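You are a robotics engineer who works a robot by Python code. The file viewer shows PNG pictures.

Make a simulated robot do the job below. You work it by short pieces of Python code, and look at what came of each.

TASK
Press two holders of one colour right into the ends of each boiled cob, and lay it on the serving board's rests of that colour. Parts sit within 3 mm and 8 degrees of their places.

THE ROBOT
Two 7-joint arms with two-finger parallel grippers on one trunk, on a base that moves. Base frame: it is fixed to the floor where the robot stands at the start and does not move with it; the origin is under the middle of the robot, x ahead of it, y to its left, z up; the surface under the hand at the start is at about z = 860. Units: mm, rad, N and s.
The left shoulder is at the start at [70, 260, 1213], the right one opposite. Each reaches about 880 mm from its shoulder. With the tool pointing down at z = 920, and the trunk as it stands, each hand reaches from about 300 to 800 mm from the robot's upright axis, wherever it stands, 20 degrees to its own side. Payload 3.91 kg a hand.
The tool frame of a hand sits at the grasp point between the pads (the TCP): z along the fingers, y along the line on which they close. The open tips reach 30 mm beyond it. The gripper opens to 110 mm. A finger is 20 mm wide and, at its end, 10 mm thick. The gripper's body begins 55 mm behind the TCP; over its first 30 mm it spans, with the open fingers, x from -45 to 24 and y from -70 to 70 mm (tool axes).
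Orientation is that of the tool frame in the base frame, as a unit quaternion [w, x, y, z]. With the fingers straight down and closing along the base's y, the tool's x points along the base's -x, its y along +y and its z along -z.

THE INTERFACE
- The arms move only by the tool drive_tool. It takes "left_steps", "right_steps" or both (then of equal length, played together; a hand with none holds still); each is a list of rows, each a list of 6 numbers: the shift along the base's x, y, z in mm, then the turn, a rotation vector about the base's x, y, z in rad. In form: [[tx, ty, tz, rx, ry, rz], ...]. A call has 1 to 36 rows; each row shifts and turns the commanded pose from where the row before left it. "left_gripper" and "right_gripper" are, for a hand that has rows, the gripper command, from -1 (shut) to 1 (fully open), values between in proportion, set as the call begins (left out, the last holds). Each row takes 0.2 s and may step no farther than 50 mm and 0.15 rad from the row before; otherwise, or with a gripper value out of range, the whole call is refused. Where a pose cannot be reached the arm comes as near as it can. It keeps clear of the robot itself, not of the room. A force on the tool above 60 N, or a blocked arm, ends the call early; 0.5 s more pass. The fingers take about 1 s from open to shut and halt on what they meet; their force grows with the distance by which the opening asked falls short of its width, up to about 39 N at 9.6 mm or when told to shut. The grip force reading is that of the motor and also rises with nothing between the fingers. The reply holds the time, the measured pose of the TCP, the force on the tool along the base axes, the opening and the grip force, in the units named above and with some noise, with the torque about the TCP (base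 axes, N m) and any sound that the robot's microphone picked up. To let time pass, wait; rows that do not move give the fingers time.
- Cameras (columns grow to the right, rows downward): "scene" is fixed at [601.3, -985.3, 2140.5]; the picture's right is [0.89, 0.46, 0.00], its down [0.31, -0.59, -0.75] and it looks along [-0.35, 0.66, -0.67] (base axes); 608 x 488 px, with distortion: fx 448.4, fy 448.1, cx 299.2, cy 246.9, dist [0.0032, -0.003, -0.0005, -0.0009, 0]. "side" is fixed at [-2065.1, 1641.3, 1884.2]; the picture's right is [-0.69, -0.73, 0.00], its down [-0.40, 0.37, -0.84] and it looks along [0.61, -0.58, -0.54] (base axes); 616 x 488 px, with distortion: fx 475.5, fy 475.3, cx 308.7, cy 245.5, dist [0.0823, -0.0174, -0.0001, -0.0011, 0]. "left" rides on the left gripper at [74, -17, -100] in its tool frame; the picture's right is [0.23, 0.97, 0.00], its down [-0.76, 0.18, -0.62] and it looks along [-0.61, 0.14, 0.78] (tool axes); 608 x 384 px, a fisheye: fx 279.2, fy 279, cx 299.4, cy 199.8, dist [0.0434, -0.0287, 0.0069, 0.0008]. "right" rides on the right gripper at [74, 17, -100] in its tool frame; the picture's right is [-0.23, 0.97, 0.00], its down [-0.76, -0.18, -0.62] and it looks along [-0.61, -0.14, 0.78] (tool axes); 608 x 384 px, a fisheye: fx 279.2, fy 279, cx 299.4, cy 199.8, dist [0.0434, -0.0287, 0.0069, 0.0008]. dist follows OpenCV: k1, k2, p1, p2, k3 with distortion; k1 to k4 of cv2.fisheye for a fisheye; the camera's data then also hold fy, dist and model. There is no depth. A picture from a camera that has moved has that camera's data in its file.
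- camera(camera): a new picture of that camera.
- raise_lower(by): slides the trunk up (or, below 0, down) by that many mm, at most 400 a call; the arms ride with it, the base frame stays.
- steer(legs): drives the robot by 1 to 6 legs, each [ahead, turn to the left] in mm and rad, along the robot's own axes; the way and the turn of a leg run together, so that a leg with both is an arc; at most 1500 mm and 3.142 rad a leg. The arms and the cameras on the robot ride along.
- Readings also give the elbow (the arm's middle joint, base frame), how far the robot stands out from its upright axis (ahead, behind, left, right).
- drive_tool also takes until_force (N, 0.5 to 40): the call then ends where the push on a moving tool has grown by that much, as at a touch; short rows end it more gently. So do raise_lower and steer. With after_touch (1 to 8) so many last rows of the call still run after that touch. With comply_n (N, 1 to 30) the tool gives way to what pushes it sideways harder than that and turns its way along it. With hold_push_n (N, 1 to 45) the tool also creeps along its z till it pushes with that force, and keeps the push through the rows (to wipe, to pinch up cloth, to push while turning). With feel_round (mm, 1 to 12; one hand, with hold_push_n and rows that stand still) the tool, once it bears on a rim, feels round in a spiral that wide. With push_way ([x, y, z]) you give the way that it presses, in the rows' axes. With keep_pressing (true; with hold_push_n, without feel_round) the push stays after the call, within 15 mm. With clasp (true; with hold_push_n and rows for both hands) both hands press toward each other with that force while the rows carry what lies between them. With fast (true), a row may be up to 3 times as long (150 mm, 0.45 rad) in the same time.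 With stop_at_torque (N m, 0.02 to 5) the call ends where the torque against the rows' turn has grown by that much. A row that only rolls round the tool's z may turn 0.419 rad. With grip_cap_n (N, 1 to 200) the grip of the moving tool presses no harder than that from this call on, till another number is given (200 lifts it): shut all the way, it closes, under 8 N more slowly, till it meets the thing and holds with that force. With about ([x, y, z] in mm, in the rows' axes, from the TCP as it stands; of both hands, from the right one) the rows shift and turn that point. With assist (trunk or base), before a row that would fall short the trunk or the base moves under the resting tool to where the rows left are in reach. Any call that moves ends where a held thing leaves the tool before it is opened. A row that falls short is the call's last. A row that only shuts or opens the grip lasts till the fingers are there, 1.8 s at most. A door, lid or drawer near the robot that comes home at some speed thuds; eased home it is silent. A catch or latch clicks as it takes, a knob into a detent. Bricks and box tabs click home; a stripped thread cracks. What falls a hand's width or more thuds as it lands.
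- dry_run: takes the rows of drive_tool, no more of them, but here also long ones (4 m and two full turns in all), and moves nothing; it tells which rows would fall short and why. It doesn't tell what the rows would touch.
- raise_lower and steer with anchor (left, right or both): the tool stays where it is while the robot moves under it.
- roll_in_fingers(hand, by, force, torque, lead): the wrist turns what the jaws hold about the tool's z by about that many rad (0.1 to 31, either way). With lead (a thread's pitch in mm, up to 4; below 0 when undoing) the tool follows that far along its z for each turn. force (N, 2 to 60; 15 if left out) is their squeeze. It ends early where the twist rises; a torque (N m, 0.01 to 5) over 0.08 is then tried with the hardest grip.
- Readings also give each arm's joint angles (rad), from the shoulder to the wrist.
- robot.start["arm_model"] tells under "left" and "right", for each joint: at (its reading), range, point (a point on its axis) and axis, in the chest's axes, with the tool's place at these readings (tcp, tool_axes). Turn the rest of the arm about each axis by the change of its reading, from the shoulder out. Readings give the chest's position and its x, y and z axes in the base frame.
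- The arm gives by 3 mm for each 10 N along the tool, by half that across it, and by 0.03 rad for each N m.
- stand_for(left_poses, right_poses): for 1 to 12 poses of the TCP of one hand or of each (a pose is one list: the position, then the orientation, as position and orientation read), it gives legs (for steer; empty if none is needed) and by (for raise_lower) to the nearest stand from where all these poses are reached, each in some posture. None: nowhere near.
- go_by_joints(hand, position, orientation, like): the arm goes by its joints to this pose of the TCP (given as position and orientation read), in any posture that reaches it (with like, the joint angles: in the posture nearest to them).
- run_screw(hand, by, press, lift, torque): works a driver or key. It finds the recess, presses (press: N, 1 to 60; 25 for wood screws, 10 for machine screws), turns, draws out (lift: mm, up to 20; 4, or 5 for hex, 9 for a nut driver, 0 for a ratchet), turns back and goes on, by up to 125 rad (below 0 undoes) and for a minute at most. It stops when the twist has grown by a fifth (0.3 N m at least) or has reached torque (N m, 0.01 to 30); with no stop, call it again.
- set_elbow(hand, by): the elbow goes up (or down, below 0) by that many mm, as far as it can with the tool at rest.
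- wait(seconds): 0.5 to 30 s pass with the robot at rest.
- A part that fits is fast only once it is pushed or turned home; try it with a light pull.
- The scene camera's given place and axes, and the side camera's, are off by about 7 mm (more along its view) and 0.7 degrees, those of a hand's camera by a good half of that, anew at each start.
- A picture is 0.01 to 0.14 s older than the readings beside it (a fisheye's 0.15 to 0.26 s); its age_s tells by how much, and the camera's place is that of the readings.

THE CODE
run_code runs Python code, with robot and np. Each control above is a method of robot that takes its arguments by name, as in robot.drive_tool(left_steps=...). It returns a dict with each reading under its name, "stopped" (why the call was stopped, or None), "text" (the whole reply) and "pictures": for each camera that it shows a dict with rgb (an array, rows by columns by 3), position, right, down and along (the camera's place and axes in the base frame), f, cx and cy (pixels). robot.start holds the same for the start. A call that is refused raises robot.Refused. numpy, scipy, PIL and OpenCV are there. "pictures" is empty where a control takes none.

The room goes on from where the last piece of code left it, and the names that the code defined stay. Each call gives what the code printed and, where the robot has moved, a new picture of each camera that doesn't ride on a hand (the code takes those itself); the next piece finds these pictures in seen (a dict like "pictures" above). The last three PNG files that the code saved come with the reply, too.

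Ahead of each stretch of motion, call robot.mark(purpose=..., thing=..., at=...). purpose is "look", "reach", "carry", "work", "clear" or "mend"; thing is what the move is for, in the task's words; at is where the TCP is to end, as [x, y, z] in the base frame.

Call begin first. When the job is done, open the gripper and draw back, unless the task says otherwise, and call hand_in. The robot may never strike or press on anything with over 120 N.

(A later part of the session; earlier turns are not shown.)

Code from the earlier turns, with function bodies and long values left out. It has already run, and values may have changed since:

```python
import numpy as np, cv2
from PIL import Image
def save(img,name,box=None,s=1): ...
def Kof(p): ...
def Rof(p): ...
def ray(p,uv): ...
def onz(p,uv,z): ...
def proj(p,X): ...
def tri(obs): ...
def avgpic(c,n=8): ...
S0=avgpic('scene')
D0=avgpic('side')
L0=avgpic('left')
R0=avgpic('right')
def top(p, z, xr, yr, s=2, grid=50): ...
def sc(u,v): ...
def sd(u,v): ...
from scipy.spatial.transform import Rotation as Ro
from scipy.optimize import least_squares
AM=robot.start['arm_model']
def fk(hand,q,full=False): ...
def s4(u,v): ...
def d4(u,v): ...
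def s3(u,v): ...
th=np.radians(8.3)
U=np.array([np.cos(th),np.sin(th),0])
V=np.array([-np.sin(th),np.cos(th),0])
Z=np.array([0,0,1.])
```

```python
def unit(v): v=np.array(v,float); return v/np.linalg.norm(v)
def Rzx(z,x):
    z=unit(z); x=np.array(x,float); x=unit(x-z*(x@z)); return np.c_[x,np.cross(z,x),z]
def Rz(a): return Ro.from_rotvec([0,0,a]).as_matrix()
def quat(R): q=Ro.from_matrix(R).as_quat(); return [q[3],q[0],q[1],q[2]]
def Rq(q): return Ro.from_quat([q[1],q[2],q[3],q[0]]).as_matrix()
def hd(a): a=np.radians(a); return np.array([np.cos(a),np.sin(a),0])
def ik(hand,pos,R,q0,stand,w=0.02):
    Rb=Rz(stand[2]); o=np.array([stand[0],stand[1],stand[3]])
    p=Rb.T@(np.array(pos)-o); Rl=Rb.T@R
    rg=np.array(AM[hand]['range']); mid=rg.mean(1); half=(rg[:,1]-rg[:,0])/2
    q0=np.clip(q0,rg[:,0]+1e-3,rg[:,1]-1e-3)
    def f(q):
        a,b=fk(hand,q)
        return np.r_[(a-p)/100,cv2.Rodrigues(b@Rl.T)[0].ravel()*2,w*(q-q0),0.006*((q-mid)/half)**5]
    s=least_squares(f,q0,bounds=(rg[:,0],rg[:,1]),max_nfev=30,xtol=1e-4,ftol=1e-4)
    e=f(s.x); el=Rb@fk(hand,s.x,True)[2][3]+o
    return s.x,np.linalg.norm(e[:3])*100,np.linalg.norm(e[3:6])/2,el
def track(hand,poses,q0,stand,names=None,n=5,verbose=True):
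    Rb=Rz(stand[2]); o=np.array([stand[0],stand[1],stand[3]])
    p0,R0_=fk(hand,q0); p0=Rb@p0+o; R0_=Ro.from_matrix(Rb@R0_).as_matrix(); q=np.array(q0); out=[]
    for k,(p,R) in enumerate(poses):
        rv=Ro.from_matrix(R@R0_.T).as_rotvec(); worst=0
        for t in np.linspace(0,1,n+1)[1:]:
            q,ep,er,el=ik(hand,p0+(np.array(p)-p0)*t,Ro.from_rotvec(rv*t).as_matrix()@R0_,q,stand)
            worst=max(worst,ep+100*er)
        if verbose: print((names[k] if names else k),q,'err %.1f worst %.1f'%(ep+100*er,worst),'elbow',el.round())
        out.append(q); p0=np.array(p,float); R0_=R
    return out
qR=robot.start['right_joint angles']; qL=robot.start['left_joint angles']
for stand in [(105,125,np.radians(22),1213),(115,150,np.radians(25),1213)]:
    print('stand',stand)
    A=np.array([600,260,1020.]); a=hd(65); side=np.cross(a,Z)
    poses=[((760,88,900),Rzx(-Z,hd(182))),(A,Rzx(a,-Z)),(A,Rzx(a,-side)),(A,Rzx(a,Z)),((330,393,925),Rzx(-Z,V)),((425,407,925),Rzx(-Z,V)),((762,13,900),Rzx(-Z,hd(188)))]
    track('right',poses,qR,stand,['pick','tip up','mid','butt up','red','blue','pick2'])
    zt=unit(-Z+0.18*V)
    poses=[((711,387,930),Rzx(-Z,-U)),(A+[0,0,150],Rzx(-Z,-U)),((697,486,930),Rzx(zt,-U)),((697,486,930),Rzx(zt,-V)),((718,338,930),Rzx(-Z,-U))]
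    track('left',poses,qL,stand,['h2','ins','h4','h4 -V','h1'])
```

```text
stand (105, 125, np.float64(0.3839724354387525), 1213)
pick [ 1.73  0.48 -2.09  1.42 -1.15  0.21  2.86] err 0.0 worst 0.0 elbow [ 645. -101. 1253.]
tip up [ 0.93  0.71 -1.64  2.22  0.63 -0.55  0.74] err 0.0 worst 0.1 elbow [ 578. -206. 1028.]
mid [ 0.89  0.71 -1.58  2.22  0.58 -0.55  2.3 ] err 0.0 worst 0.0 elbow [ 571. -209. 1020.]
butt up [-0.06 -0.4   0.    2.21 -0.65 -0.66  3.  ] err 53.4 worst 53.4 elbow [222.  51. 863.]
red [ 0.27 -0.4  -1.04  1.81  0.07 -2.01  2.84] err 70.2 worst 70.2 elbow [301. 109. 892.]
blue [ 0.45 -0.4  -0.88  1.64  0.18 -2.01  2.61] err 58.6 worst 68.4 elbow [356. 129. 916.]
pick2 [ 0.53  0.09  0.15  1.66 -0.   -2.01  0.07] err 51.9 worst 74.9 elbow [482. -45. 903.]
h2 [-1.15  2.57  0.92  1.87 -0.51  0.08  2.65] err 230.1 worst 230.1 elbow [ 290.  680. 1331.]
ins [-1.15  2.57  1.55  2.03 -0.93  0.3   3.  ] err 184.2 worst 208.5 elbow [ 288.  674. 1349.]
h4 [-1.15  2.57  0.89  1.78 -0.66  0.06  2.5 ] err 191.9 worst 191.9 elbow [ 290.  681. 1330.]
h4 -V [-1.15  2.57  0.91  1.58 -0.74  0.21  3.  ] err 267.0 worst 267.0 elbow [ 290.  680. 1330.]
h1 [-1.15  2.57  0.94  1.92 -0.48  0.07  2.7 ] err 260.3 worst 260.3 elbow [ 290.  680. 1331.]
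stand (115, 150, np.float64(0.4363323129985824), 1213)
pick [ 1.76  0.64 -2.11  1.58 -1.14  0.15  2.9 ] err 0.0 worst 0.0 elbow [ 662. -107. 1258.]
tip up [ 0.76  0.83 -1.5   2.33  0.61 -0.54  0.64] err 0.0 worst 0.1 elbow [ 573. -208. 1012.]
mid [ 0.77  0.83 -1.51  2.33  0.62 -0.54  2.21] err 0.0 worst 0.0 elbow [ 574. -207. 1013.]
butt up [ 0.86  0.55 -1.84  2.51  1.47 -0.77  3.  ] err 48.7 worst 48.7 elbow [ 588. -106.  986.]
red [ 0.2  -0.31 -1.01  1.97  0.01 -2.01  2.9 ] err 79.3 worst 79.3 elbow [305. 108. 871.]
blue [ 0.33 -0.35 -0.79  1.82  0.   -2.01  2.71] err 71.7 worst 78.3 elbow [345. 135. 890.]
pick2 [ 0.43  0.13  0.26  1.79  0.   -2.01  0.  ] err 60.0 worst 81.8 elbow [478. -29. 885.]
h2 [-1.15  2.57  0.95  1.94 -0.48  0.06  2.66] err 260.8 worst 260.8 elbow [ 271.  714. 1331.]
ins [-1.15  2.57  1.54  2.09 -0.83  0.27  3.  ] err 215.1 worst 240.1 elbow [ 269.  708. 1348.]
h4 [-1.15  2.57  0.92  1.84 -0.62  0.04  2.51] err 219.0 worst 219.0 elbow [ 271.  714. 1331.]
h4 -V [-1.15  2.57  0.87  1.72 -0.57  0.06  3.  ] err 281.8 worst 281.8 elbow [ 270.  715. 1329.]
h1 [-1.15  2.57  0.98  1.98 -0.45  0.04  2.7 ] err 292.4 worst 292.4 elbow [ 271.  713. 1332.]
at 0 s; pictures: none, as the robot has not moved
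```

```python
for stand in [(100,110,np.radians(15),1213),(105,125,np.radians(22),1213),(115,150,np.radians(25),1213)]:
    print('stand',stand)
    A=np.array([600,260,1020.]); a=hd(65); side=np.cross(a,Z)
    poses=[((760,88,900),Rzx(-Z,hd(182))),(A,Rzx(a,-Z)),(A,Rzx(a,side)),(A,Rzx(a,Z)),((330,393,925),Rzx(-Z,V)),((425,407,925),Rzx(-Z,V)),((762,13,900),Rzx(-Z,hd(188)))]
    track('right',poses,qR,stand,['pick','tip up','mid','butt up','red','blue','pick2'])
    zt=unit(-Z+0.18*V)
    poses=[((711,387,930),Rzx(-Z,-U)),(A+[0,0,150],Rzx(-Z,-U)),((697,486,930),Rzx(zt,-U)),((697,486,930),Rzx(zt,-V)),((718,338,930),Rzx(-Z,-U))]
    track('left',poses,[1.7,0.6,1.9,1.5,-1.2,0.3,1.5],stand,['h2','ins','h4','h4 -V','h1'])
```

```text
stand (100, 110, np.float64(0.2617993877991494), 1213)
pick [ 1.69  0.23 -2.1   1.16 -1.15  0.31  2.76] err 0.0 worst 0.0 elbow [ 611.  -84. 1244.]
tip up [ 1.13  0.53 -1.83  2.08  0.64 -0.54  0.9 ] err 0.0 worst 0.1 elbow [ 572. -205. 1060.]
mid [ 1.21  0.51 -1.95  2.07  0.73 -0.55 -0.65] err 0.0 worst 0.0 elbow [ 583. -195. 1080.]
butt up [ 1.27  0.48 -2.05  2.07  0.81 -0.56 -2.2 ] err 0.0 worst 0.0 elbow [ 591. -185. 1098.]
red [ 1.49 -0.4  -1.59  1.62 -1.39 -0.09 -1.02] err 50.6 worst 50.6 elbow [ 513.  134. 1184.]
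blue [ 1.53 -0.4  -1.6   1.33 -1.42 -0.05 -1.29] err 32.2 worst 45.6 elbow [ 514.  134. 1197.]
pick2 [ 1.95  0.24 -2.57  1.6  -0.71  0.21 -3.  ] err 62.5 worst 62.5 elbow [ 597. -104. 1326.]
h2 [ 1.97 -0.4   2.57  1.52  0.85  0.11  3.  ] err 126.1 worst 126.1 elbow [ 460.  339. 1325.]
ins [ 2.52 -0.4   2.57  2.01  1.29  0.25  3.  ] err 184.0 worst 184.0 elbow [ 354.  310. 1487.]
h4 [ 1.95 -0.37  2.57  1.42  0.56  0.36  3.  ] err 91.5 worst 160.2 elbow [ 462.  350. 1323.]
h4 -V [ 1.83 -0.09  2.57  2.26  1.47 -1.08  3.  ] err 272.3 worst 272.3 elbow [ 464.  458. 1285.]
h1 [ 1.94 -0.4   2.57  1.5   0.95  0.04  3.  ] err 148.3 worst 249.0 elbow [ 463.  340. 1317.]
stand (105, 125, np.float64(0.3839724354387525), 1213)
pick [ 1.73  0.48 -2.09  1.42 -1.15  0.21  2.86] err 0.0 worst 0.0 elbow [ 645. -101. 1253.]
tip up [ 0.93  0.71 -1.64  2.22  0.63 -0.55  0.74] err 0.0 worst 0.1 elbow [ 578. -206. 1028.]
mid [ 0.96  0.71 -1.69  2.22  0.66 -0.55 -0.83] err 0.0 worst 0.0 elbow [ 582. -204. 1034.]
butt up [ 0.99  0.71 -1.73  2.22  0.69 -0.55 -2.4 ] err 0.0 worst 0.0 elbow [ 587. -201. 1040.]
red [ 1.53 -0.4  -1.61  1.66 -1.47 -0.04 -0.85] err 19.5 worst 19.5 elbow [ 513.  199. 1199.]
blue [ 1.67 -0.39 -1.78  1.41 -1.35  0.13 -1.1 ] err 0.0 worst 13.3 elbow [ 517.  195. 1239.]
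pick2 [ 1.98  0.45 -2.57  1.76 -0.81  0.09 -3.  ] err 62.3 worst 62.3 elbow [ 629. -104. 1328.]
h2 [ 1.89 -0.4   2.57  1.35  0.99  0.09  3.  ] err 156.8 worst 156.8 elbow [ 442.  399. 1299.]
ins [ 2.44 -0.4   2.57  1.92  1.46  0.21  3.  ] err 227.9 worst 227.9 elbow [ 352.  363. 1468.]
h4 [ 1.9  -0.4   2.57  1.26  0.69  0.36  3.  ] err 117.3 worst 201.9 elbow [ 441.  398. 1304.]
h4 -V [ 1.8  -0.26  2.57  2.18  1.47 -1.09  3.  ] err 289.3 worst 289.3 elbow [ 442.  454. 1273.]
h1 [ 1.85 -0.4   2.57  1.31  1.08  0.03  3.  ] err 182.6 worst 266.5 elbow [ 445.  400. 1287.]
stand (115, 150, np.float64(0.4363323129985824), 1213)
pick [ 1.76  0.64 -2.11  1.58 -1.14  0.15  2.9 ] err 0.0 worst 0.0 elbow [ 662. -107. 1258.]
tip up [ 0.76  0.83 -1.5   2.33  0.61 -0.54  0.64] err 0.0 worst 0.1 elbow [ 573. -208. 1012.]
mid [ 0.75  0.83 -1.48  2.33  0.6  -0.54 -0.93] err 0.0 worst 0.0 elbow [ 571. -209. 1010.]
butt up [ 0.74  0.83 -1.47  2.33  0.59 -0.54 -2.5 ] err 0.0 worst 0.0 elbow [ 569. -209. 1008.]
red [ 1.58 -0.4  -1.66  1.77 -1.47 -0.01 -0.68] err 3.7 worst 3.7 elbow [ 519.  246. 1214.]
blue [ 1.74 -0.3  -1.85  1.64 -1.24  0.14 -0.91] err 0.0 worst 0.0 elbow [ 547.  217. 1263.]
pick2 [ 2.    0.58 -2.57  1.88 -0.88  0.01 -3.  ] err 64.6 worst 64.6 elbow [ 648. -101. 1327.]
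h2 [ 1.84 -0.4   2.57  1.29  1.09  0.05  3.  ] err 179.6 worst 179.6 elbow [ 440.  443. 1284.]
ins [ 2.45 -0.4   2.57  1.93  1.47  0.22  3.  ] err 270.4 worst 270.4 elbow [ 349.  400. 1469.]
h4 [ 1.89 -0.4   2.57  1.24  0.82  0.3   3.  ] err 139.6 worst 232.7 elbow [ 437.  441. 1298.]
h4 -V [ 1.79 -0.36  2.57  2.17  1.47 -1.1   3.  ] err 294.2 worst 294.2 elbow [ 441.  460. 1267.]
h1 [ 1.8  -0.4   2.57  1.23  1.17 -0.01  3.  ] err 207.1 worst 272.9 elbow [ 443.  444. 1268.]
at 0 s; pictures: none, as the robot has not moved
```

```python
for stand in [(115,150,np.radians(28),1213),(130,190,np.radians(25),1213),(120,220,np.radians(20),1213),(100,230,np.radians(15),1213)]:
    print('stand',stand,'leg gap',np.hypot(311-stand[0],-108-stand[1])-284)
    A=np.array([600,280,1020.]); a=hd(65); side=np.cross(a,Z)
    poses=[((762,13,900),Rzx(-Z,hd(188))),((760,88,900),Rzx(-Z,hd(182))),(A,Rzx(a,-Z)),(A,Rzx(a,side)),(A,Rzx(a,Z)),((330,393,925),Rzx(-Z,V)),((425,407,925),Rzx(-Z,V))]
    track('right',poses,qR,stand,['pick2','pick','tip up','mid','butt up','red','blue'],n=3)
    zt=unit(-Z+0.18*V)
    poses=[((711,387,930),Rzx(-Z,-U)),(A+[0,0,150],Rzx(-Z,-U)),((697,486,930),Rzx(zt,-U)),((697,486,930),Rzx(zt,-V)),((718,338,930),Rzx(-Z,-U))]
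    track('left',poses,qR,stand,['h2','ins','h4','h4 -V','h1'],n=3)
```

```text
stand (115, 150, np.float64(0.4886921905584123), 1213) leg gap 40.0061727807049
pick2 [ 1.83  0.89 -2.19  1.7  -1.14  0.11  2.71] err 0.0 worst 0.0 elbow [ 653. -174. 1261.]
pick [ 1.76  0.73 -2.09  1.63 -1.17  0.11  2.92] err 0.0 worst 0.0 elbow [ 671. -112. 1253.]
tip up [ 0.69  0.81 -1.42  2.34  0.63 -0.57  0.59] err 0.1 worst 0.2 elbow [ 580. -185.  998.]
mid [ 0.67  0.81 -1.4   2.34  0.61 -0.57 -0.98] err 0.0 worst 0.0 elbow [ 577. -186.  996.]
butt up [ 0.66  0.81 -1.38  2.34  0.6  -0.57 -2.55] err 0.0 worst 0.0 elbow [ 575. -187.  993.]
red [ 1.78 -0.4  -1.83  1.84 -1.19  0.09 -0.56] err 0.1 worst 0.2 elbow [ 509.  263. 1274.]
blue [ 1.79 -0.26 -1.91  1.71 -1.15  0.16 -0.84] err 0.0 worst 0.0 elbow [ 552.  228. 1281.]
h2 [ 1.76 -0.4  -2.49  0.76 -0.79  0.78  2.67] err 16.4 worst 16.4 elbow [ 432.  426. 1254.]
ins [ 2.3  -0.37 -1.99  1.12 -1.24  0.9   2.73] err 0.0 worst 3.6 elbow [ 365.  391. 1431.]
h4 [ 1.67 -0.4  -2.57  0.53 -1.1   0.76  2.31] err 9.2 worst 9.2 elbow [ 434.  429. 1223.]
h4 -V [ 1.44 -0.32 -0.38  0.03 -1.02 -1.39  2.61] err 0.2 worst 17.7 elbow [ 430.  464. 1194.]
h1 [ 1.31 -0.4  -0.38  0.29 -1.34 -1.23  1.5 ] err 35.4 worst 35.4 elbow [ 429.  432. 1153.]
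stand (130, 190, np.float64(0.4363323129985824), 1213) leg gap 64.66172717979816
pick2 [ 1.84  0.91 -2.2   1.74 -1.13  0.09  2.66] err 0.0 worst 0.0 elbow [ 647. -169. 1262.]
pick [ 1.77  0.75 -2.1   1.69 -1.17  0.1   2.89] err 0.0 worst 0.0 elbow [ 669. -110. 1255.]
tip up [ 0.63  0.86 -1.4   2.4   0.58 -0.52  0.58] err 0.1 worst 0.2 elbow [ 565. -190.  999.]
mid [ 0.6   0.86 -1.34  2.4   0.54 -0.53 -0.98] err 0.0 worst 0.0 elbow [ 559. -191.  993.]
butt up [ 0.56  0.85 -1.28  2.4   0.5  -0.53 -2.55] err 0.0 worst 0.0 elbow [ 552. -193.  987.]
red [ 1.66 -0.4  -1.72  1.96 -1.36  0.01 -0.49] err 0.3 worst 10.2 elbow [ 533.  285. 1240.]
blue [ 1.74 -0.24 -1.84  1.84 -1.23  0.08 -0.78] err 0.0 worst 0.0 elbow [ 576.  243. 1266.]
h2 [ 1.76 -0.4  -2.37  0.79 -0.97  0.71  2.63] err 4.6 worst 4.6 elbow [ 461.  446. 1254.]
ins [ 2.29 -0.34 -1.88  1.21 -1.27  0.83  2.85] err 0.0 worst 0.0 elbow [ 390.  427. 1435.]
h4 [ 1.76 -0.34 -2.48  0.79 -1.08  0.67  2.48] err 0.1 worst 0.1 elbow [ 460.  471. 1255.]
h4 -V [ 1.45 -0.32 -0.5   0.03 -1.37 -1.28  3.  ] err 4.6 worst 8.0 elbow [ 462.  484. 1198.]
h1 [ 1.33 -0.4  -0.55  0.32 -1.47 -1.06  1.74] err 29.8 worst 29.8 elbow [ 459.  451. 1158.]
stand (120, 220, np.float64(0.3490658503988659), 1213) leg gap 95.5589545775465
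pick2 [ 1.81  0.82 -2.19  1.61 -1.12  0.15  2.55] err 0.0 worst 0.0 elbow [ 620. -151. 1262.]
pick [ 1.75  0.67 -2.09  1.57 -1.16  0.14  2.78] err 0.0 worst 0.0 elbow [ 640.  -96. 1254.]
tip up [ 0.83  0.89 -1.59  2.35  0.57 -0.45  0.72] err 0.1 worst 0.1 elbow [ 550. -192. 1035.]
mid [ 0.81  0.89 -1.56  2.35  0.56 -0.45 -0.85] err 0.0 worst 0.0 elbow [ 548. -193. 1033.]
butt up [ 0.8   0.89 -1.54  2.35  0.54 -0.45 -2.42] err 0.0 worst 0.0 elbow [ 546. -194. 1030.]
red [ 1.67 -0.4  -1.72  2.02 -1.36 -0.   -0.53] err 0.3 worst 1.6 elbow [ 529.  279. 1241.]
blue [ 1.74 -0.25 -1.83  1.87 -1.23  0.07 -0.83] err 0.0 worst 0.0 elbow [ 567.  235. 1267.]
h2 [ 1.73 -0.37 -2.3   0.75 -1.09  0.66  2.6 ] err 0.1 worst 0.1 elbow [ 473.  457. 1248.]
ins [ 2.26 -0.32 -1.86  1.19 -1.34  0.8   2.88] err 0.0 worst 0.0 elbow [ 405.  442. 1429.]
h4 [ 1.77 -0.26 -2.38  0.88 -1.14  0.58  2.54] err 0.0 worst 0.0 elbow [ 473.  500. 1263.]
h4 -V [ 1.43 -0.28 -0.35  0.03 -1.34 -1.44  3.  ] err 15.7 worst 20.4 elbow [ 475.  503. 1192.]
h1 [ 1.34 -0.4  -0.41  0.25 -1.47 -1.22  1.76] err 19.5 worst 19.5 elbow [ 471.  455. 1162.]
stand (100, 230, np.float64(0.2617993877991494), 1213) leg gap 114.45325949225213
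pick2 [ 1.77  0.66 -2.18  1.4  -1.11  0.23  2.45] err 0.0 worst 0.0 elbow [ 591. -126. 1258.]
pick [ 1.72  0.52 -2.09  1.36 -1.16  0.22  2.65] err 0.0 worst 0.0 elbow [ 606.  -74. 1249.]
tip up [ 1.    0.83 -1.69  2.23  0.52 -0.38  0.87] err 0.1 worst 0.1 elbow [ 525. -193. 1059.]
mid [ 1.02  0.83 -1.73  2.23  0.54 -0.39 -0.7 ] err 0.0 worst 0.0 elbow [ 528. -192. 1063.]
butt up [ 1.04  0.83 -1.76  2.23  0.56 -0.39 -2.27] err 0.0 worst 0.0 elbow [ 531. -190. 1067.]
red [ 1.66 -0.4  -1.72  1.97 -1.37  0.   -0.66] err 0.3 worst 0.3 elbow [ 513.  254. 1237.]
blue [ 1.74 -0.28 -1.83  1.79 -1.24  0.09 -0.97] err 0.0 worst 0.0 elbow [ 541.  215. 1265.]
h2 [ 1.72 -0.29 -2.28  0.75 -1.11  0.64  2.6 ] err 0.1 worst 0.1 elbow [ 477.  464. 1247.]
ins [ 2.24 -0.28 -1.89  1.18 -1.36  0.79  2.89] err 0.0 worst 0.0 elbow [ 409.  446. 1427.]
h4 [ 1.77 -0.18 -2.38  0.9  -1.15  0.56  2.56] err 0.0 worst 0.0 elbow [ 476.  508. 1264.]
h4 -V [ 1.43 -0.21 -0.3   0.03 -1.33 -1.47  3.  ] err 18.6 worst 19.6 elbow [ 479.  509. 1191.]
h1 [ 1.41 -0.4  -0.27  0.07 -1.19 -1.35  1.5 ] err 0.1 worst 7.6 elbow [ 474.  441. 1186.]
at 0 s; pictures: none, as the robot has not moved
```

```python
import time
def marg(hand,q):
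    rg=np.array(AM[hand]['range']); m=np.minimum(q-rg[:,0],rg[:,1]-q); m[3]=min(m[3],(q[3]-0.3)/2); m[6]=9
    return m.min()
def best(hand,p,R,stand,q7):
    q=np.array([1.8,0.2,-2.05,1.4,-1.1,0.3,q7]) if abs(R[2,2])>0.5 else np.array([1.0,0.7,-1.7,2.2,0.5,-0.4,q7])
    q,ep,er,el=ik(hand,p,R,q,stand,w=0.001)
    return (marg(hand,q) if ep+100*er<0.5 else -(ep+100*er)/100),q
t0=time.time(); res=[]
for (x,y) in [(120,180),(110,230),(100,280),(140,240),(130,300)]:
  for h in [3,10,18]:
    for z in [1213,1300]:
        st=(x,y,np.radians(h),z); A=np.array([580,330,1020.]); a=hd(60)
        m=[best('right',(762,13,900),Rzx(-Z,hd(188)),st,2.5)[0],best('right',A,Rzx(a,Z),st,-2.3)[0],
           best('right',(330,393,925),Rzx(-Z-0.15*U,V),st,-0.6)[0],
           best('left',(718,338,930),Rzx(-Z+0.0*U,-U),st,2.6)[0],best('left',(718,338,930),Rzx(-Z+0.3*U,-U),st,2.6)[0],best('left',(697,486,930),Rzx(-Z+0.18*V,-U),st,2.6)[0],
           best('left',A+[0,0,150],Rzx(-Z,-U),st,2.8)[0]]
        print((x,y,h,z),np.array(m))
print(time.time()-t0)
```

```text
(120, 180, 3, 1213) [ 0.34  0.48 -0.54  0.24  0.18  0.22 -0.21]
(120, 180, 3, 1300) [ 0.35  0.67 -0.47  0.3   0.27  0.26 -0.33]
(120, 180, 10, 1213) [ 0.31  0.39 -0.3   0.18  0.24  0.22 -0.06]
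(120, 180, 10, 1300) [ 0.36  0.58 -0.25  0.3   0.33  0.26 -0.17]
(120, 180, 18, 1213) [ 0.32  0.27 -0.02  0.04  0.27  0.18  0.23]
(120, 180, 18, 1300) [0.36 0.47 0.   0.   0.26 0.2  0.04]
(110, 230, 3, 1213) [ 0.33  0.41 -0.25  0.22  0.2   0.22 -0.22]
(110, 230, 3, 1300) [ 0.33  0.6  -0.2   0.24  0.22  0.22 -0.35]
(110, 230, 10, 1213) [ 0.33  0.31 -0.02  0.18  0.22  0.22 -0.06]
(110, 230, 10, 1300) [ 0.41  0.51  0.    0.13  0.29  0.24 -0.18]
(110, 230, 18, 1213) [ 0.31  0.2   0.08 -0.14  0.13  0.16  0.21]
(110, 230, 18, 1300) [ 0.44  0.41  0.07 -0.2   0.11  0.1   0.03]
(100, 280, 3, 1213) [ 0.33  0.36  0.    0.2   0.16  0.21 -0.2 ]
(100, 280, 3, 1300) [ 0.29  0.55  0.    0.19  0.22  0.23 -0.32]
(100, 280, 10, 1213) [ 0.32  0.26  0.08  0.    0.2   0.19 -0.03]
(100, 280, 10, 1300) [ 0.42  0.46  0.08 -0.07  0.18  0.21 -0.15]
(100, 280, 18, 1213) [ 0.3   0.15  0.19 -0.36 -0.05  0.    0.1 ]
(100, 280, 18, 1300) [ 0.43  0.36  0.17 -0.42  0.   -0.06  0.09]
(140, 240, 3, 1213) [ 0.33  0.32 -0.3   0.2  -0.01  0.21 -0.38]
(140, 240, 3, 1300) [ 0.39  0.51 -0.23  0.22  0.2   0.22 -0.51]
(140, 240, 10, 1213) [ 0.32  0.22 -0.1   0.2   0.2   0.23 -0.22]
(140, 240, 10, 1300) [ 0.42  0.42 -0.05  0.23  0.27  0.23 -0.35]
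(140, 240, 18, 1213) [ 0.31  0.11  0.03 -0.02  0.17  0.16 -0.03]
(140, 240, 18, 1300) [ 0.34  0.33  0.03 -0.08  0.15  0.21 -0.15]
(130, 300, 3, 1213) [ 0.3   0.25  0.    0.19  0.05  0.2  -0.35]
(130, 300, 3, 1300) [ 0.4   0.45  0.    0.2   0.18  0.2  -0.48]
(130, 300, 10, 1213) [ 0.31  0.16  0.05  0.05  0.17  0.2  -0.18]
(130, 300, 10, 1300) [ 0.41  0.37  0.05 -0.01  0.19  0.21 -0.31]
(130, 300, 18, 1213) [ 0.29  0.05  0.13 -0.28 -0.01  0.09  0.01]
(130, 300, 18, 1300) [ 0.41  0.28  0.13 -0.34 -0.01  0.04 -0.11]
6.96695876121521
at 0 s; pictures: none, as the robot has not moved
```

```python
for uv in [(100,915),(190,880),(320,825),(400,790)]:
    X=onz(D0,d4(*uv),0); print('skirting foot',X,X@U)
for uv in [(528,420),(521,205),(517,105)]:
    X=onz(S0,uv,860); print('table back',X,X@U)
for uv in [(140,153),(122,100)]:
    print('island',onz(S0,uv,900))
print('island',onz(D0,(359,248),900),onz(S0,(149,270),0))
def simlegs(legs,s=(0,0,0)):
    x,y,h=s; out=[]
    for L,a in legs:
        for i in range(40):
            h+=a/80; x+=L/40*np.cos(h); y+=L/40*np.sin(h); h+=a/80; out.append((x,y,h))
    return np.array(out)
def chk(legs):
    T=simlegs(legs)
    body=np.array([[560+45,-397+70],[560+45,-397-70],[560,-397-70]]); fing=np.array([[570,-397+70],[570,-397-70]])
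    um=-1e9; cd=1e9; lg=1e9
    for x,y,h in T:
        R=Rz(h)[:2,:2]; b=body@R.T+[x,y]; f=fing@R.T+[x,y]
        um=max(um,(b@U[:2]).max())
        for p in f: cd=min(cd,np.hypot(max(740-p@U[:2],0),max(435-p@V[:2],0)))
        lg=min(lg,np.hypot(311-x,-108-y)-284)
    print(legs,'end',T[-1,:2],np.degrees(T[-1,2]).round(1),'umax %.0f card %.0f leg %.0f'%(um,cd,lg))
chk([[0,2.12],[316,-1.945]])
chk([[30,2.05],[285,-1.875]])
chk([[40,1.9],[150,-0.75],[120,-0.975]])
chk([[40,1.75],[140,-0.45],[130,-1.125]])
for (x,y,h) in [(110,245,10),(105,255,10),(110,240,12),(95,250,9),(115,260,8)]:
    for z in [1213,1260]:
        st=(x,y,np.radians(h),z); A=np.array([590,330,1020.]); a=hd(60)
        m=[best('right',(762,13,900),Rzx(-Z,hd(188)),st,2.5),best('right',A,Rzx(a,Z),st,-2.3),
           best('right',(330,393,925),Rzx(-Z-0.15*U,V),st,-0.6),best('right',(330,393,925),Rzx(-Z-0.3*U,V),st,-0.6),best('right',(425,407,925),Rzx(-Z,V),st,-0.6),
           best('left',(718,338,930),Rzx(-Z,-V),st,-2.2),best('left',(718,338,1050),Rzx(-Z,-V),st,-2.2),best('left',(697,486,930),Rzx(-Z+0.12*V,-V),st,-2.2),
           best('left',A+[0,0,150],Rzx(-Z,-V),st,-1.8)]
        print((x,y,h,z),np.array([k[0] for k in m]))
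for k in m: print(k[1])
```

```text
skirting foot [925.67 227.39   0.  ] 948.798910500936
skirting foot [924.94  29.95   0.  ] 919.5756889668987
skirting foot [ 939.03 -290.72    0.  ] 887.2254394114912
skirting foot [ 952.3  -508.86   -0.  ] 868.8707552853657
table back [904.44 -86.28 860.  ] 882.5163698629608
table back [ 737.87 1046.54  860.  ] 881.2161789167553
table back [ 561.66 2213.42  860.  ] 875.3009250387186
island [-1162.71   524.06   900.  ]
island [-1742.06   989.47   900.  ]
island [-1104.97   473.67   900.  ] [-1303.28   460.02     0.  ]
[[0, 2.12], [316, -1.945]] end [110.3  244.82] 10.0 umax 827 card 51 leg 45
[[30, 2.05], [285, -1.875]] end [121.41 241.17] 10.0 umax 841 card 35 leg 36
[[40, 1.9], [150, -0.75], [120, -0.975]] end [117.55 245.14] 10.0 umax 851 card 11 leg 32
[[40, 1.75], [140, -0.45], [130, -1.125]] end [120.08 248.49] 10.0 umax 858 card 0 leg 31
(110, 245, 10, 1213) [0.32 0.31 0.   0.06 0.06 0.14 0.12 0.27 0.36]
(110, 245, 10, 1260) [0.31 0.41 0.   0.05 0.05 0.12 0.14 0.27 0.24]
(105, 255, 10, 1213) [0.31 0.31 0.03 0.09 0.08 0.08 0.07 0.25 0.33]
(105, 255, 10, 1260) [0.36 0.41 0.02 0.08 0.07 0.06 0.09 0.26 0.32]
(110, 240, 12, 1213) [0.31 0.29 0.02 0.08 0.07 0.07 0.06 0.24 0.29]
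(110, 240, 12, 1260) [0.39 0.39 0.01 0.07 0.06 0.04 0.08 0.25 0.33]
(95, 250, 9, 1213) [0.32 0.36 0.02 0.07 0.07 0.09 0.08 0.24 0.29]
(95, 250, 9, 1260) [0.36 0.46 0.01 0.07 0.06 0.06 0.1  0.25 0.01]
(115, 260, 8, 1213) [0.32 0.31 0.   0.05 0.05 0.19 0.17 0.26 0.33]
(115, 260, 8, 1260) [0.38 0.4  0.   0.05 0.04 0.17 0.19 0.27 0.26]
[ 1.63  0.53 -2.12  1.25 -1.09  0.21  2.33]
[ 0.85  0.59 -1.67  2.11  0.57 -0.41 -2.43]
[ 1.51 -0.4  -1.8   1.91 -1.3  -0.01 -0.85]
[ 1.54 -0.36 -1.84  1.86 -1.16  0.13 -0.94]
[ 1.64 -0.36 -1.9   1.76 -1.21 -0.   -1.03]
[ 1.58 -0.23 -1.99  0.76 -1.27  0.3  -2.1 ]
[ 1.88 -0.21 -2.13  0.96 -1.21  0.6  -1.94]
[ 1.68  0.08 -2.14  1.18 -1.19  0.26 -2.02]
[ 2.2  -0.   -1.89  1.64 -1.21  0.6  -1.48]
at 0 s; pictures: none, as the robot has not moved
```

```python
st0=(0,0,0,1213)
for p,yaw in [((480,70,1130),270),((480,100,1150),270)]:
    RL=Rzx(-Z,hd(yaw))
    m,q=best('left',p,RL,st0,-1.7); print(p,m,q)
    for t in np.linspace(0,1,11):
        a,b,pts=fk('left',np.array(qL)*(1-t)+q*t,True); print('%.1f'%t,(a+[0,0,1213]).round(),b[:,2],b[:,0],(pts[3]+[0,0,1213]).round())
def chk(legs,hands):
    T=simlegs(legs); um=-1e9; cd=1e9; lg=1e9
    for x,y,h in T:
        R=Rz(h)[:2,:2]; f=np.array(hands)@R.T+[x,y]
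        um=max(um,(f@U[:2]).max()+85)
        for p in f: cd=min(cd,np.hypot(max(745-p@U[:2],0),max(435-p@V[:2],0))-70)
        lg=min(lg,np.hypot(311-x,-108-y)-284)
    print(legs,'end',T[-1,:2],np.degrees(T[-1,2]).round(1),'umax %.0f card %.0f leg %.0f'%(um,cd,lg))
for legs in [[[0,1.185],[279,0],[0,-1.028]],[[0,1.45],[282,-0.53],[0,-0.763]],[[20,1.5],[215,-0.4],[55,-0.943]]]:
    chk(legs,[(500,-290),(480,70)])
print(robot.dry_run(right_steps=[[-60,107,10,0,0,0]])['text'])
```

```text
(480, 70, 1130) 0.008537763221934336 [ 2.09  0.18 -1.69  1.74 -1.46  0.5  -1.59]
0.0 [ 357.  523. 1079.] [-0.  0. -1.] [-1. -0.  0.] [ 129.  586. 1398.]
0.1 [ 345.  527. 1049.] [ 0.06 -0.18 -0.98] [-0.96  0.25 -0.1 ] [  92.  619. 1336.]
0.2 [ 353.  504. 1014.] [ 0.1  -0.36 -0.93] [-0.81  0.51 -0.29] [  85.  636. 1265.]
0.3 [378. 455. 988.] [ 0.11 -0.52 -0.85] [-0.51  0.7  -0.5 ] [ 110.  637. 1199.]
0.4 [411. 390. 978.] [ 0.06 -0.64 -0.76] [-0.06  0.76 -0.64] [ 162.  623. 1151.]
0.5 [442. 315. 987.] [-0.03 -0.7  -0.71] [ 0.44  0.63 -0.64] [ 229.  594. 1130.]
0.6 [ 464.  240. 1011.] [-0.13 -0.69 -0.71] [ 0.83  0.32 -0.46] [ 301.  552. 1140.]
0.7 [ 474.  173. 1040.] [-0.21 -0.61 -0.77] [ 0.98 -0.12 -0.17] [ 363.  499. 1180.]
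0.8 [ 475.  121. 1070.] [-0.22 -0.45 -0.86] [ 0.83 -0.56  0.08] [ 404.  438. 1244.]
0.9 [ 476.   87. 1099.] [-0.15 -0.24 -0.96] [ 0.45 -0.88  0.15] [ 417.  370. 1320.]
1.0 [ 480.   70. 1130.] [ 0. -0. -1.] [ 0. -1.  0.] [ 400.  299. 1397.]
(480, 100, 1150) 0.2031516480004516 [ 2.26  0.23 -1.9   1.8  -1.26  0.61 -1.59]
0.0 [ 357.  523. 1079.] [-0.  0. -1.] [-1. -0.  0.] [ 129.  586. 1398.]
0.1 [ 345.  524. 1050.] [ 0.07 -0.19 -0.98] [-0.96  0.25 -0.11] [  90.  618. 1337.]
0.2 [ 354.  497. 1017.] [ 0.11 -0.39 -0.92] [-0.8   0.51 -0.32] [  82.  636. 1268.]
0.3 [380. 445. 995.] [ 0.12 -0.56 -0.82] [-0.47  0.7  -0.54] [ 108.  638. 1204.]
0.4 [413. 377. 991.] [ 0.07 -0.68 -0.73] [-0.    0.73 -0.68] [ 161.  625. 1160.]
0.5 [ 442.  302. 1005.] [-0.03 -0.74 -0.67] [ 0.5   0.58 -0.65] [ 229.  598. 1145.]
0.6 [ 460.  229. 1031.] [-0.14 -0.72 -0.68] [ 0.87  0.25 -0.44] [ 299.  558. 1163.]
0.7 [ 467.  168. 1061.] [-0.22 -0.62 -0.75] [ 0.97 -0.18 -0.13] [ 357.  508. 1211.]
0.8 [ 467.  125. 1088.] [-0.23 -0.46 -0.86] [ 0.79 -0.6   0.11] [ 391.  450. 1282.]
0.9 [ 470.  102. 1116.] [-0.15 -0.25 -0.96] [ 0.41 -0.9   0.16] [ 394.  386. 1364.]
1.0 [ 480.  100. 1150.] [-0. -0. -1.] [ 0. -1.  0.] [ 366.  319. 1443.]
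[[0, 1.185], [279, 0], [0, -1.028]] end [104.99 258.49] 9.0 umax 804 card -14 leg 45
[[0, 1.45], [282, -0.53], [0, -0.763]] end [104.88 258.23] 9.0 umax 804 card -2 leg 45
[[20, 1.5], [215, -0.4], [55, -0.943]] end [113.29 249.33] 9.0 umax 785 card 31 leg 36
every row is in reach
at 0 s; pictures: scene, side
```

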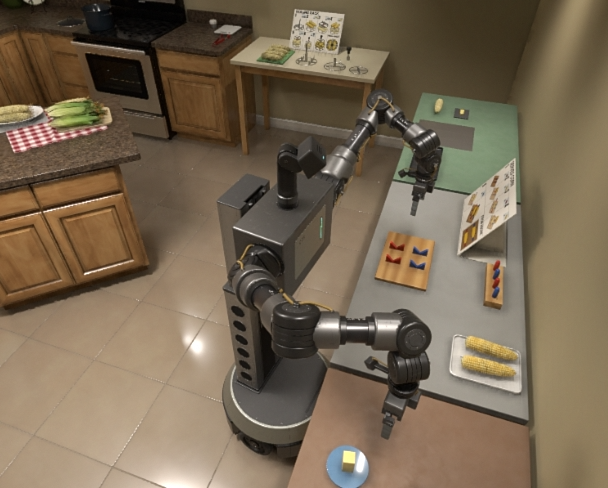

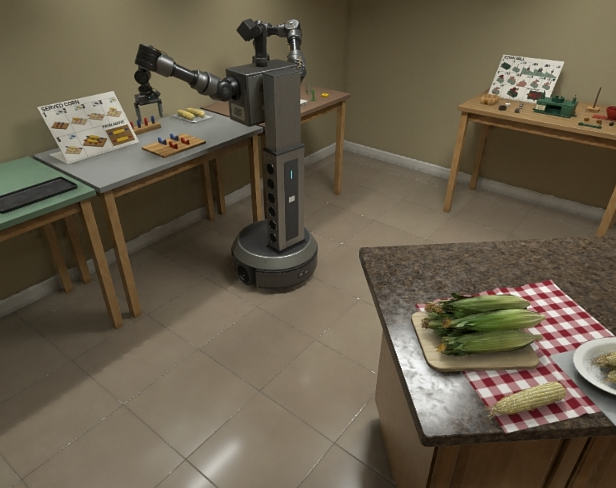

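```python
from scipy.interpolate import PchipInterpolator
ST={'r':robot.start}
def upd(r,show=True):
    ST['r']=r
    if show:
        print('t',r.get('t'),'stopped:',r.get('stopped'))
        for h in ['left','right']:
            R=Rq(r[h+'_orientation'])
            print(h,np.array(r[h+'_position']),'z',np.round(R[:,2],3).tolist(),'x',np.round(R[:,0],3).tolist(),'F',r[h+'_ft_force'],'T',r[h+'_torque'],'w',r[h+'_grip_width'],r[h+'_grasp_force'],'\n    q',np.array(r[h+'_joint angles']),'elb',r[h+'_elbow'])
    return r
def pose(h): r=ST['r']; return np.array(r[h+'_position'],float),Rq(r[h+'_orientation'])
def dense(start,wps):
    ps=[start[0]]+[np.array(w[0],float) for w in wps]; Rs=[start[1]]
    for w in wps: Rs.append(Rs[-1] if w[1] is None else w[1])
    rv=[Ro.from_matrix(Rs[i+1]@Rs[i].T).as_rotvec() for i in range(len(wps))]
    seg=[max(np.linalg.norm(ps[i+1]-ps[i])/45,np.linalg.norm(rv[i])/0.135,1e-3)*(wps[i][2] if len(wps[i])>2 else 1) for i in range(len(wps))]
    s=np.r_[0,np.cumsum(seg)]; f=PchipInterpolator(s,np.array(ps))
    def at(u):
        x=u*s[-1]; i=min(max(np.searchsorted(s,x,side='right')-1,0),len(wps)-1)
        return f(x),Ro.from_rotvec(rv[i]*(x-s[i])/seg[i]).as_matrix()@Rs[i]
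    return at,s[-1]
def prof(n):
    v=np.ones(n)
    if n>=4: v[0]=v[-1]=0.45
    if n>=7: v[0]=0.35; v[1]=0.75; v[-1]=0.3; v[-2]=0.7
    return np.r_[0,np.cumsum(v)/v.sum()]
def mkrows(at,n):
    Q=[at(u) for u in prof(n)]
    return [list(map(float,np.r_[Q[i+1][0]-Q[i][0],Ro.from_matrix(Q[i+1][1]@Q[i][1].T).as_rotvec()])) for i in range(n)]
def plan(left=None,right=None,nmin=1):
    D={h:dense(pose(h),w) for h,w in [('left',left),('right',right)] if w}
    n=max(nmin,int(np.ceil(max(d[1] for d in D.values()))))
    while True:
        out={h+'_steps':mkrows(d[0],n) for h,d in D.items()}
        if all(np.linalg.norm(r[:3])<=48 and np.linalg.norm(r[3:])<=0.147 for v in out.values() for r in v): return out
        n+=1
def move(left=None,right=None,nmin=1,dry=False,show=True,**kw):
    a=plan(left,right,nmin)
    t=robot.dry_run(**a)['text']
    if dry or 'every row is in reach' not in t:
        print('rows',len(list(a.values())[0]),t)
        if dry: return
        raise RuntimeError('not in reach')
    return upd(robot.drive_tool(**a,**kw),show)
def g(w): return float(w/55-1)
def mark(purpose,thing,at): robot.mark(purpose=purpose,thing=thing,at=[float(round(v,1)) for v in at])
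legs=[[15,1.6],[215,-0.53],[65,-0.913]]
chk(legs,[(485,-295),(480,100)])
mark('reach','boiled cob',(485,-295,1125))
move(right=[((485,-295,1125),Rzx(-Z,hd(176)))],nmin=4)
mark('reach','red holder',(480,100,1150))
r=upd(robot.go_by_joints(hand='left',position=[480,100,1150],orientation=[float(v) for v in quat(Rzx(-Z,hd(270)))],like=[2.2,0.25,-1.9,1.8,-1.26,0.58,-1.59]))
print(r['text'])
```

```text
[[15, 1.6], [215, -0.53], [65, -0.913]] end [110.33 252.4 ] 9.0 umax 766 card 53 leg 39
t 1.3 stopped: None
left [ 356.9  522.8 1077.6] z [0.0, 0.0, -1.0] x [-1.0, 0.0, 0.0] F [0.1, 0.1, 0.4] T [0.02, 0.01, 0.03] w 110.1 0.2 
    q [-0.15  2.09  0.1   2.09 -1.24  0.41  2.23] elb [130.4, 589.0, 1397.2]
right [ 486.1 -294.2 1123.5] z [0.002, -0.002, -1.0] x [-0.998, 0.068, -0.002] F [0.2, -0.3, 0.2] T [-0.02, 0.03, 0.05] w 110.2 0.0 
    q [ 2.34  0.63 -2.16  1.94 -1.27  0.53  2.84] elb [310.9, -463.5, 1426.3]
t 6.3 stopped: None
left [ 480.4   99.1 1149. ] z [0.001, 0.001, -1.0] x [0.003, -1.0, -0.001] F [-0.1, -0.3, -0.1] T [0.0, -0.02, 0.01] w 110.1 0.0 
    q [ 2.23  0.24 -1.86  1.8  -1.31  0.6  -1.59] elb [369.4, 319.3, 1433.3]
right [ 486.2 -294.5 1123.4] z [0.0, 0.002, -1.0] x [-0.998, 0.07, 0.0] F [-0.7, -0.5, 0.6] T [-0.02, 0.0, 0.03] w 110.2 0.1 
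    q [ 2.35  0.63 -2.16  1.93 -1.27  0.53  2.83] elb [314.0, -462.5, 1421.7]
t: 6.3
left_position: [480.4, 99.1, 1149.0]
left_orientation: [-0.001, 0.708, -0.706, 0.0]
left_ft_force: [-0.1, -0.3, -0.1]
left_torque: [0.0, -0.02, 0.01]
left_grip_width: 110.1
left_grasp_force: 0.0
left_joint angles: [2.234, 0.239, -1.857, 1.798, -1.307, 0.599, -1.595]
left_elbow: [369.4, 319.3, 1433.3]
right_position: [486.2, -294.5, 1123.4]
right_orientation: [0.0, 0.035, 0.999, 0.001]
right_ft_force: [-0.7, -0.5, 0.6]
right_torque: [-0.02, 0.0, 0.03]
right_grip_width: 110.2
right_grasp_force: 0.1
right_joint angles: [2.346, 0.634, -2.164, 1.934, -1.272, 0.531, 2.834]
right_elbow: [314.0, -462.5, 1421.7]
trunk travel left (down, up): [-723.0, 217.0]
robot x, y, heading: [1.2, 1.9, -0.0]
stands out: [550.0, 284.0, 384.0, 543.0]
chest position: [-0.1, -0.8, 1212.0]
chest axes: [[1.0, 0.0, 0.0], [0.0, 1.0, 0.0003], [0.0, -0.0003, 1.0]]
at 6 s; pictures: scene, side
```

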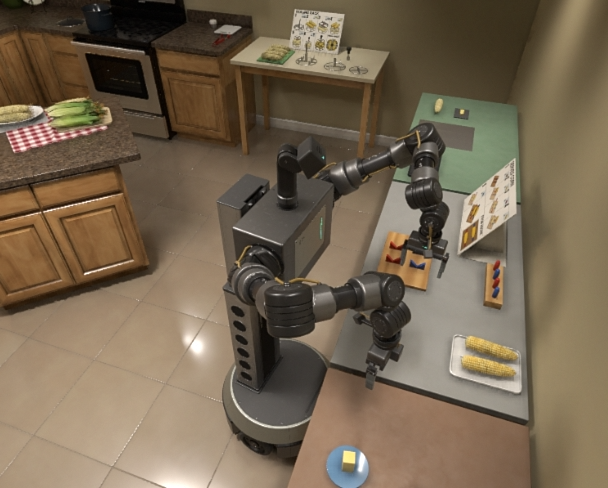

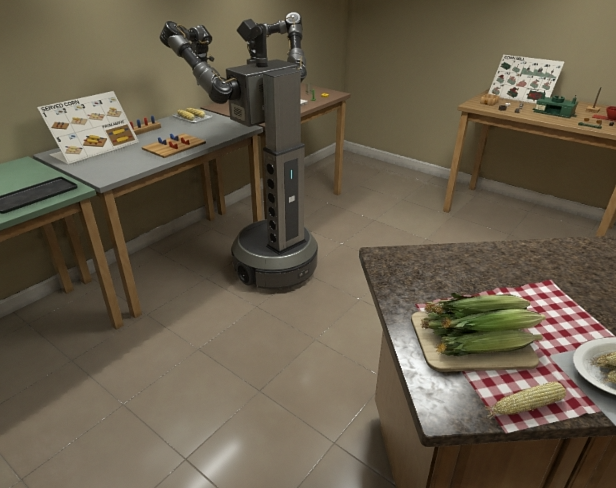

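```python
def hp(h,n=6):
    rs=[robot.camera(camera=h) for i in range(n)]
    ps=[r['pictures'][h] for r in rs]
    p=dict(ps[-1]); p['rgb']=np.mean([q['rgb'].astype(float) for q in ps],0).round().astype(np.uint8)
    for k in ['position','right','down','along']: p[k]=np.mean([q[k] for q in ps],0)
    p['hand']=h; p['spread']=np.std([q['position'] for q in ps],0)
    if h+'_position' in rs[0]:
        p['tp']=np.mean([r[h+'_position'] for r in rs],0); p['tR']=Ro.from_matrix([Rq(r[h+'_orientation']) for r in rs]).mean().as_matrix(); p['w']=np.mean([r[h+'_grip_width'] for r in rs])
    else:
        p['tp'],p['tR']=pose(h); p['w']=ST['r'][h+'_grip_width']
    return p
L1=hp('left'); R1=hp('right')
print(robot.camera(camera='left').keys(), L1['spread'])
for p in [L1,R1]: print(p['tR'].T@(p['position']-p['tp']), np.round(Rof(p)@p['tR'],4).tolist())
mark('reach','boiled cob',(636,37,1124))
r=upd(robot.steer(legs=[[15,1.62],[217,-0.53],[65,-0.933]]))
print(r['robot x, y, heading'],r['chest position'],r['chest axes'])
save(L1['rgb'],'a.png',None,2)
```

```text
dict_keys(['stopped', 'text', 'taken', 'pictures']) [0. 0. 0.]
[  72.3   -16.64 -102.48] [[0.2252, 0.9743, -0.0015], [-0.7632, 0.1755, -0.6219], [-0.6057, 0.1412, 0.7831]]
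[  73.84   16.68 -101.36] [[-0.2252, 0.9743, 0.0016], [-0.7612, -0.1749, -0.6245], [-0.6082, -0.1418, 0.781]]
t 14.6 stopped: None
left [ 566.6  429.7 1150. ] z [0.0, -0.0, -1.0] x [0.159, -0.987, 0.0] F [0.5, -0.2, 0.0] T [0.0, 0.03, -0.01] w 110.1 0.0 
    q [ 2.23  0.24 -1.86  1.8  -1.31  0.6  -1.59] elb [425.4, 627.7, 1436.2]
right [ 632.6   42.2 1124.6] z [-0.002, 0.002, -1.0] x [-0.996, -0.088, 0.002] F [-0.8, 0.4, 0.0] T [0.01, -0.01, -0.02] w 110.2 0.0 
    q [ 2.34  0.64 -2.16  1.93 -1.28  0.53  2.83] elb [490.2, -153.2, 1424.9]
[107.3, 258.1, 0.157] [107.7, 256.8, 1212.9] [[0.9881, 0.1539, -0.0001], [-0.1539, 0.9881, -0.0004], [0.0001, 0.0004, 1.0]]
at 15 s; pictures: scene, side, a.png
```

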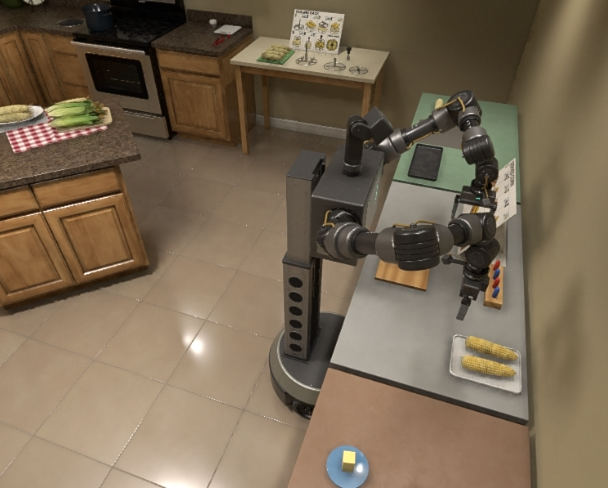

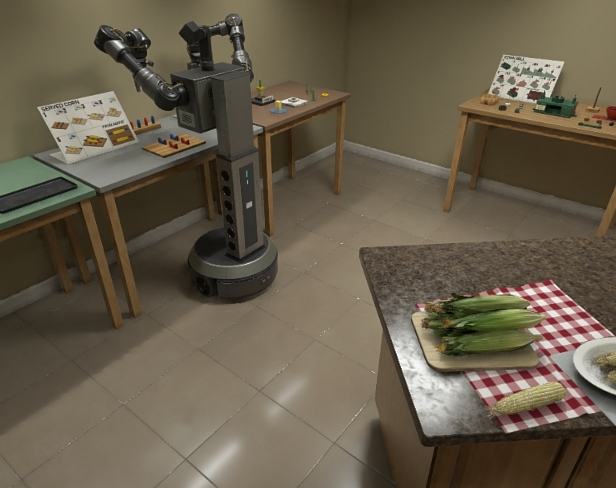

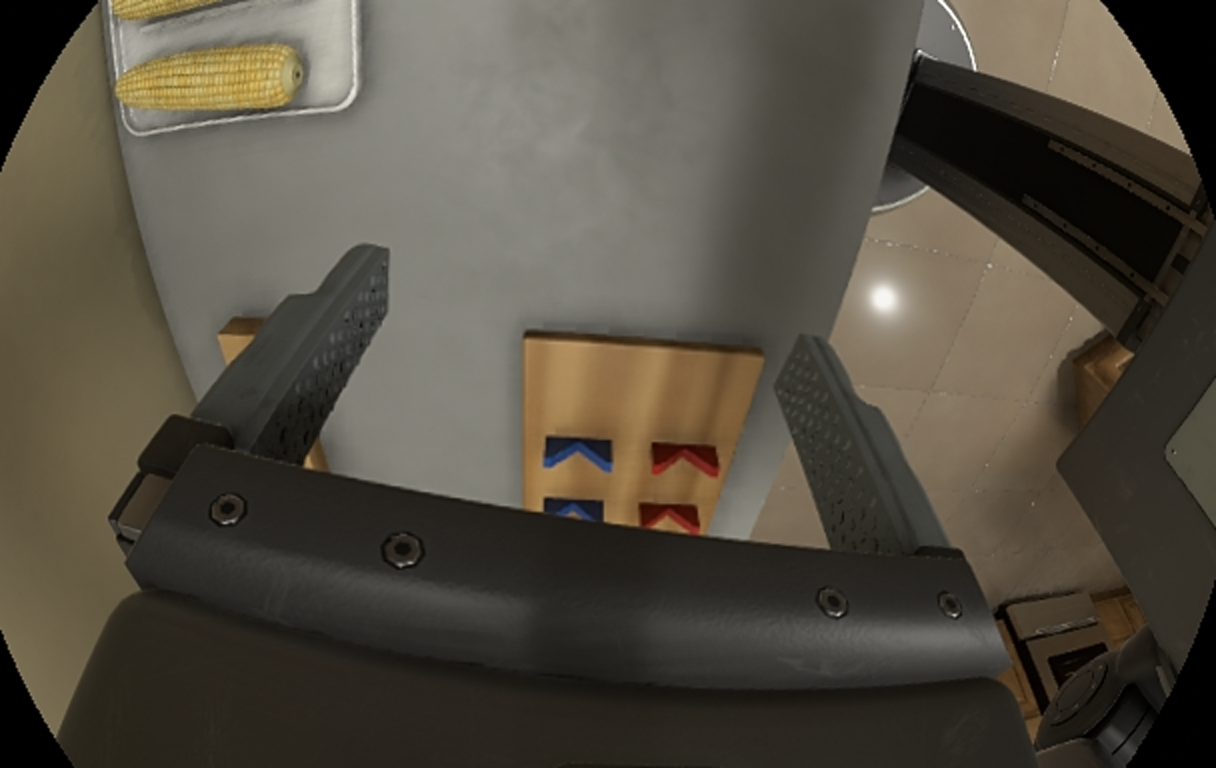

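```python
L2=hp('left'); R2=hp('right')
for p in [L2,R2]: print(p['tR'].T@(p['position']-p['tp']), np.round(Rof(p)@p['tR'],4).tolist())
print(robot.camera(camera='left')['text'])
save(L2['rgb'],'a.png',None,2);save(R2['rgb'],'b.png',None,2);save(R1['rgb'],'c.png',None,2)
```

```text
[  73.84  -16.95 -100.6 ] [[0.2263, 0.9741, -0.0005], [-0.7622, 0.1768, -0.6227], [-0.6065, 0.1413, 0.7824]]
[ 72.65  16.34 -99.53] [[-0.2286, 0.9735, 0.0003], [-0.7617, -0.1787, -0.6228], [-0.6062, -0.1426, 0.7824]]
taken
at 15 s; pictures: a.png, b.png, c.png
```

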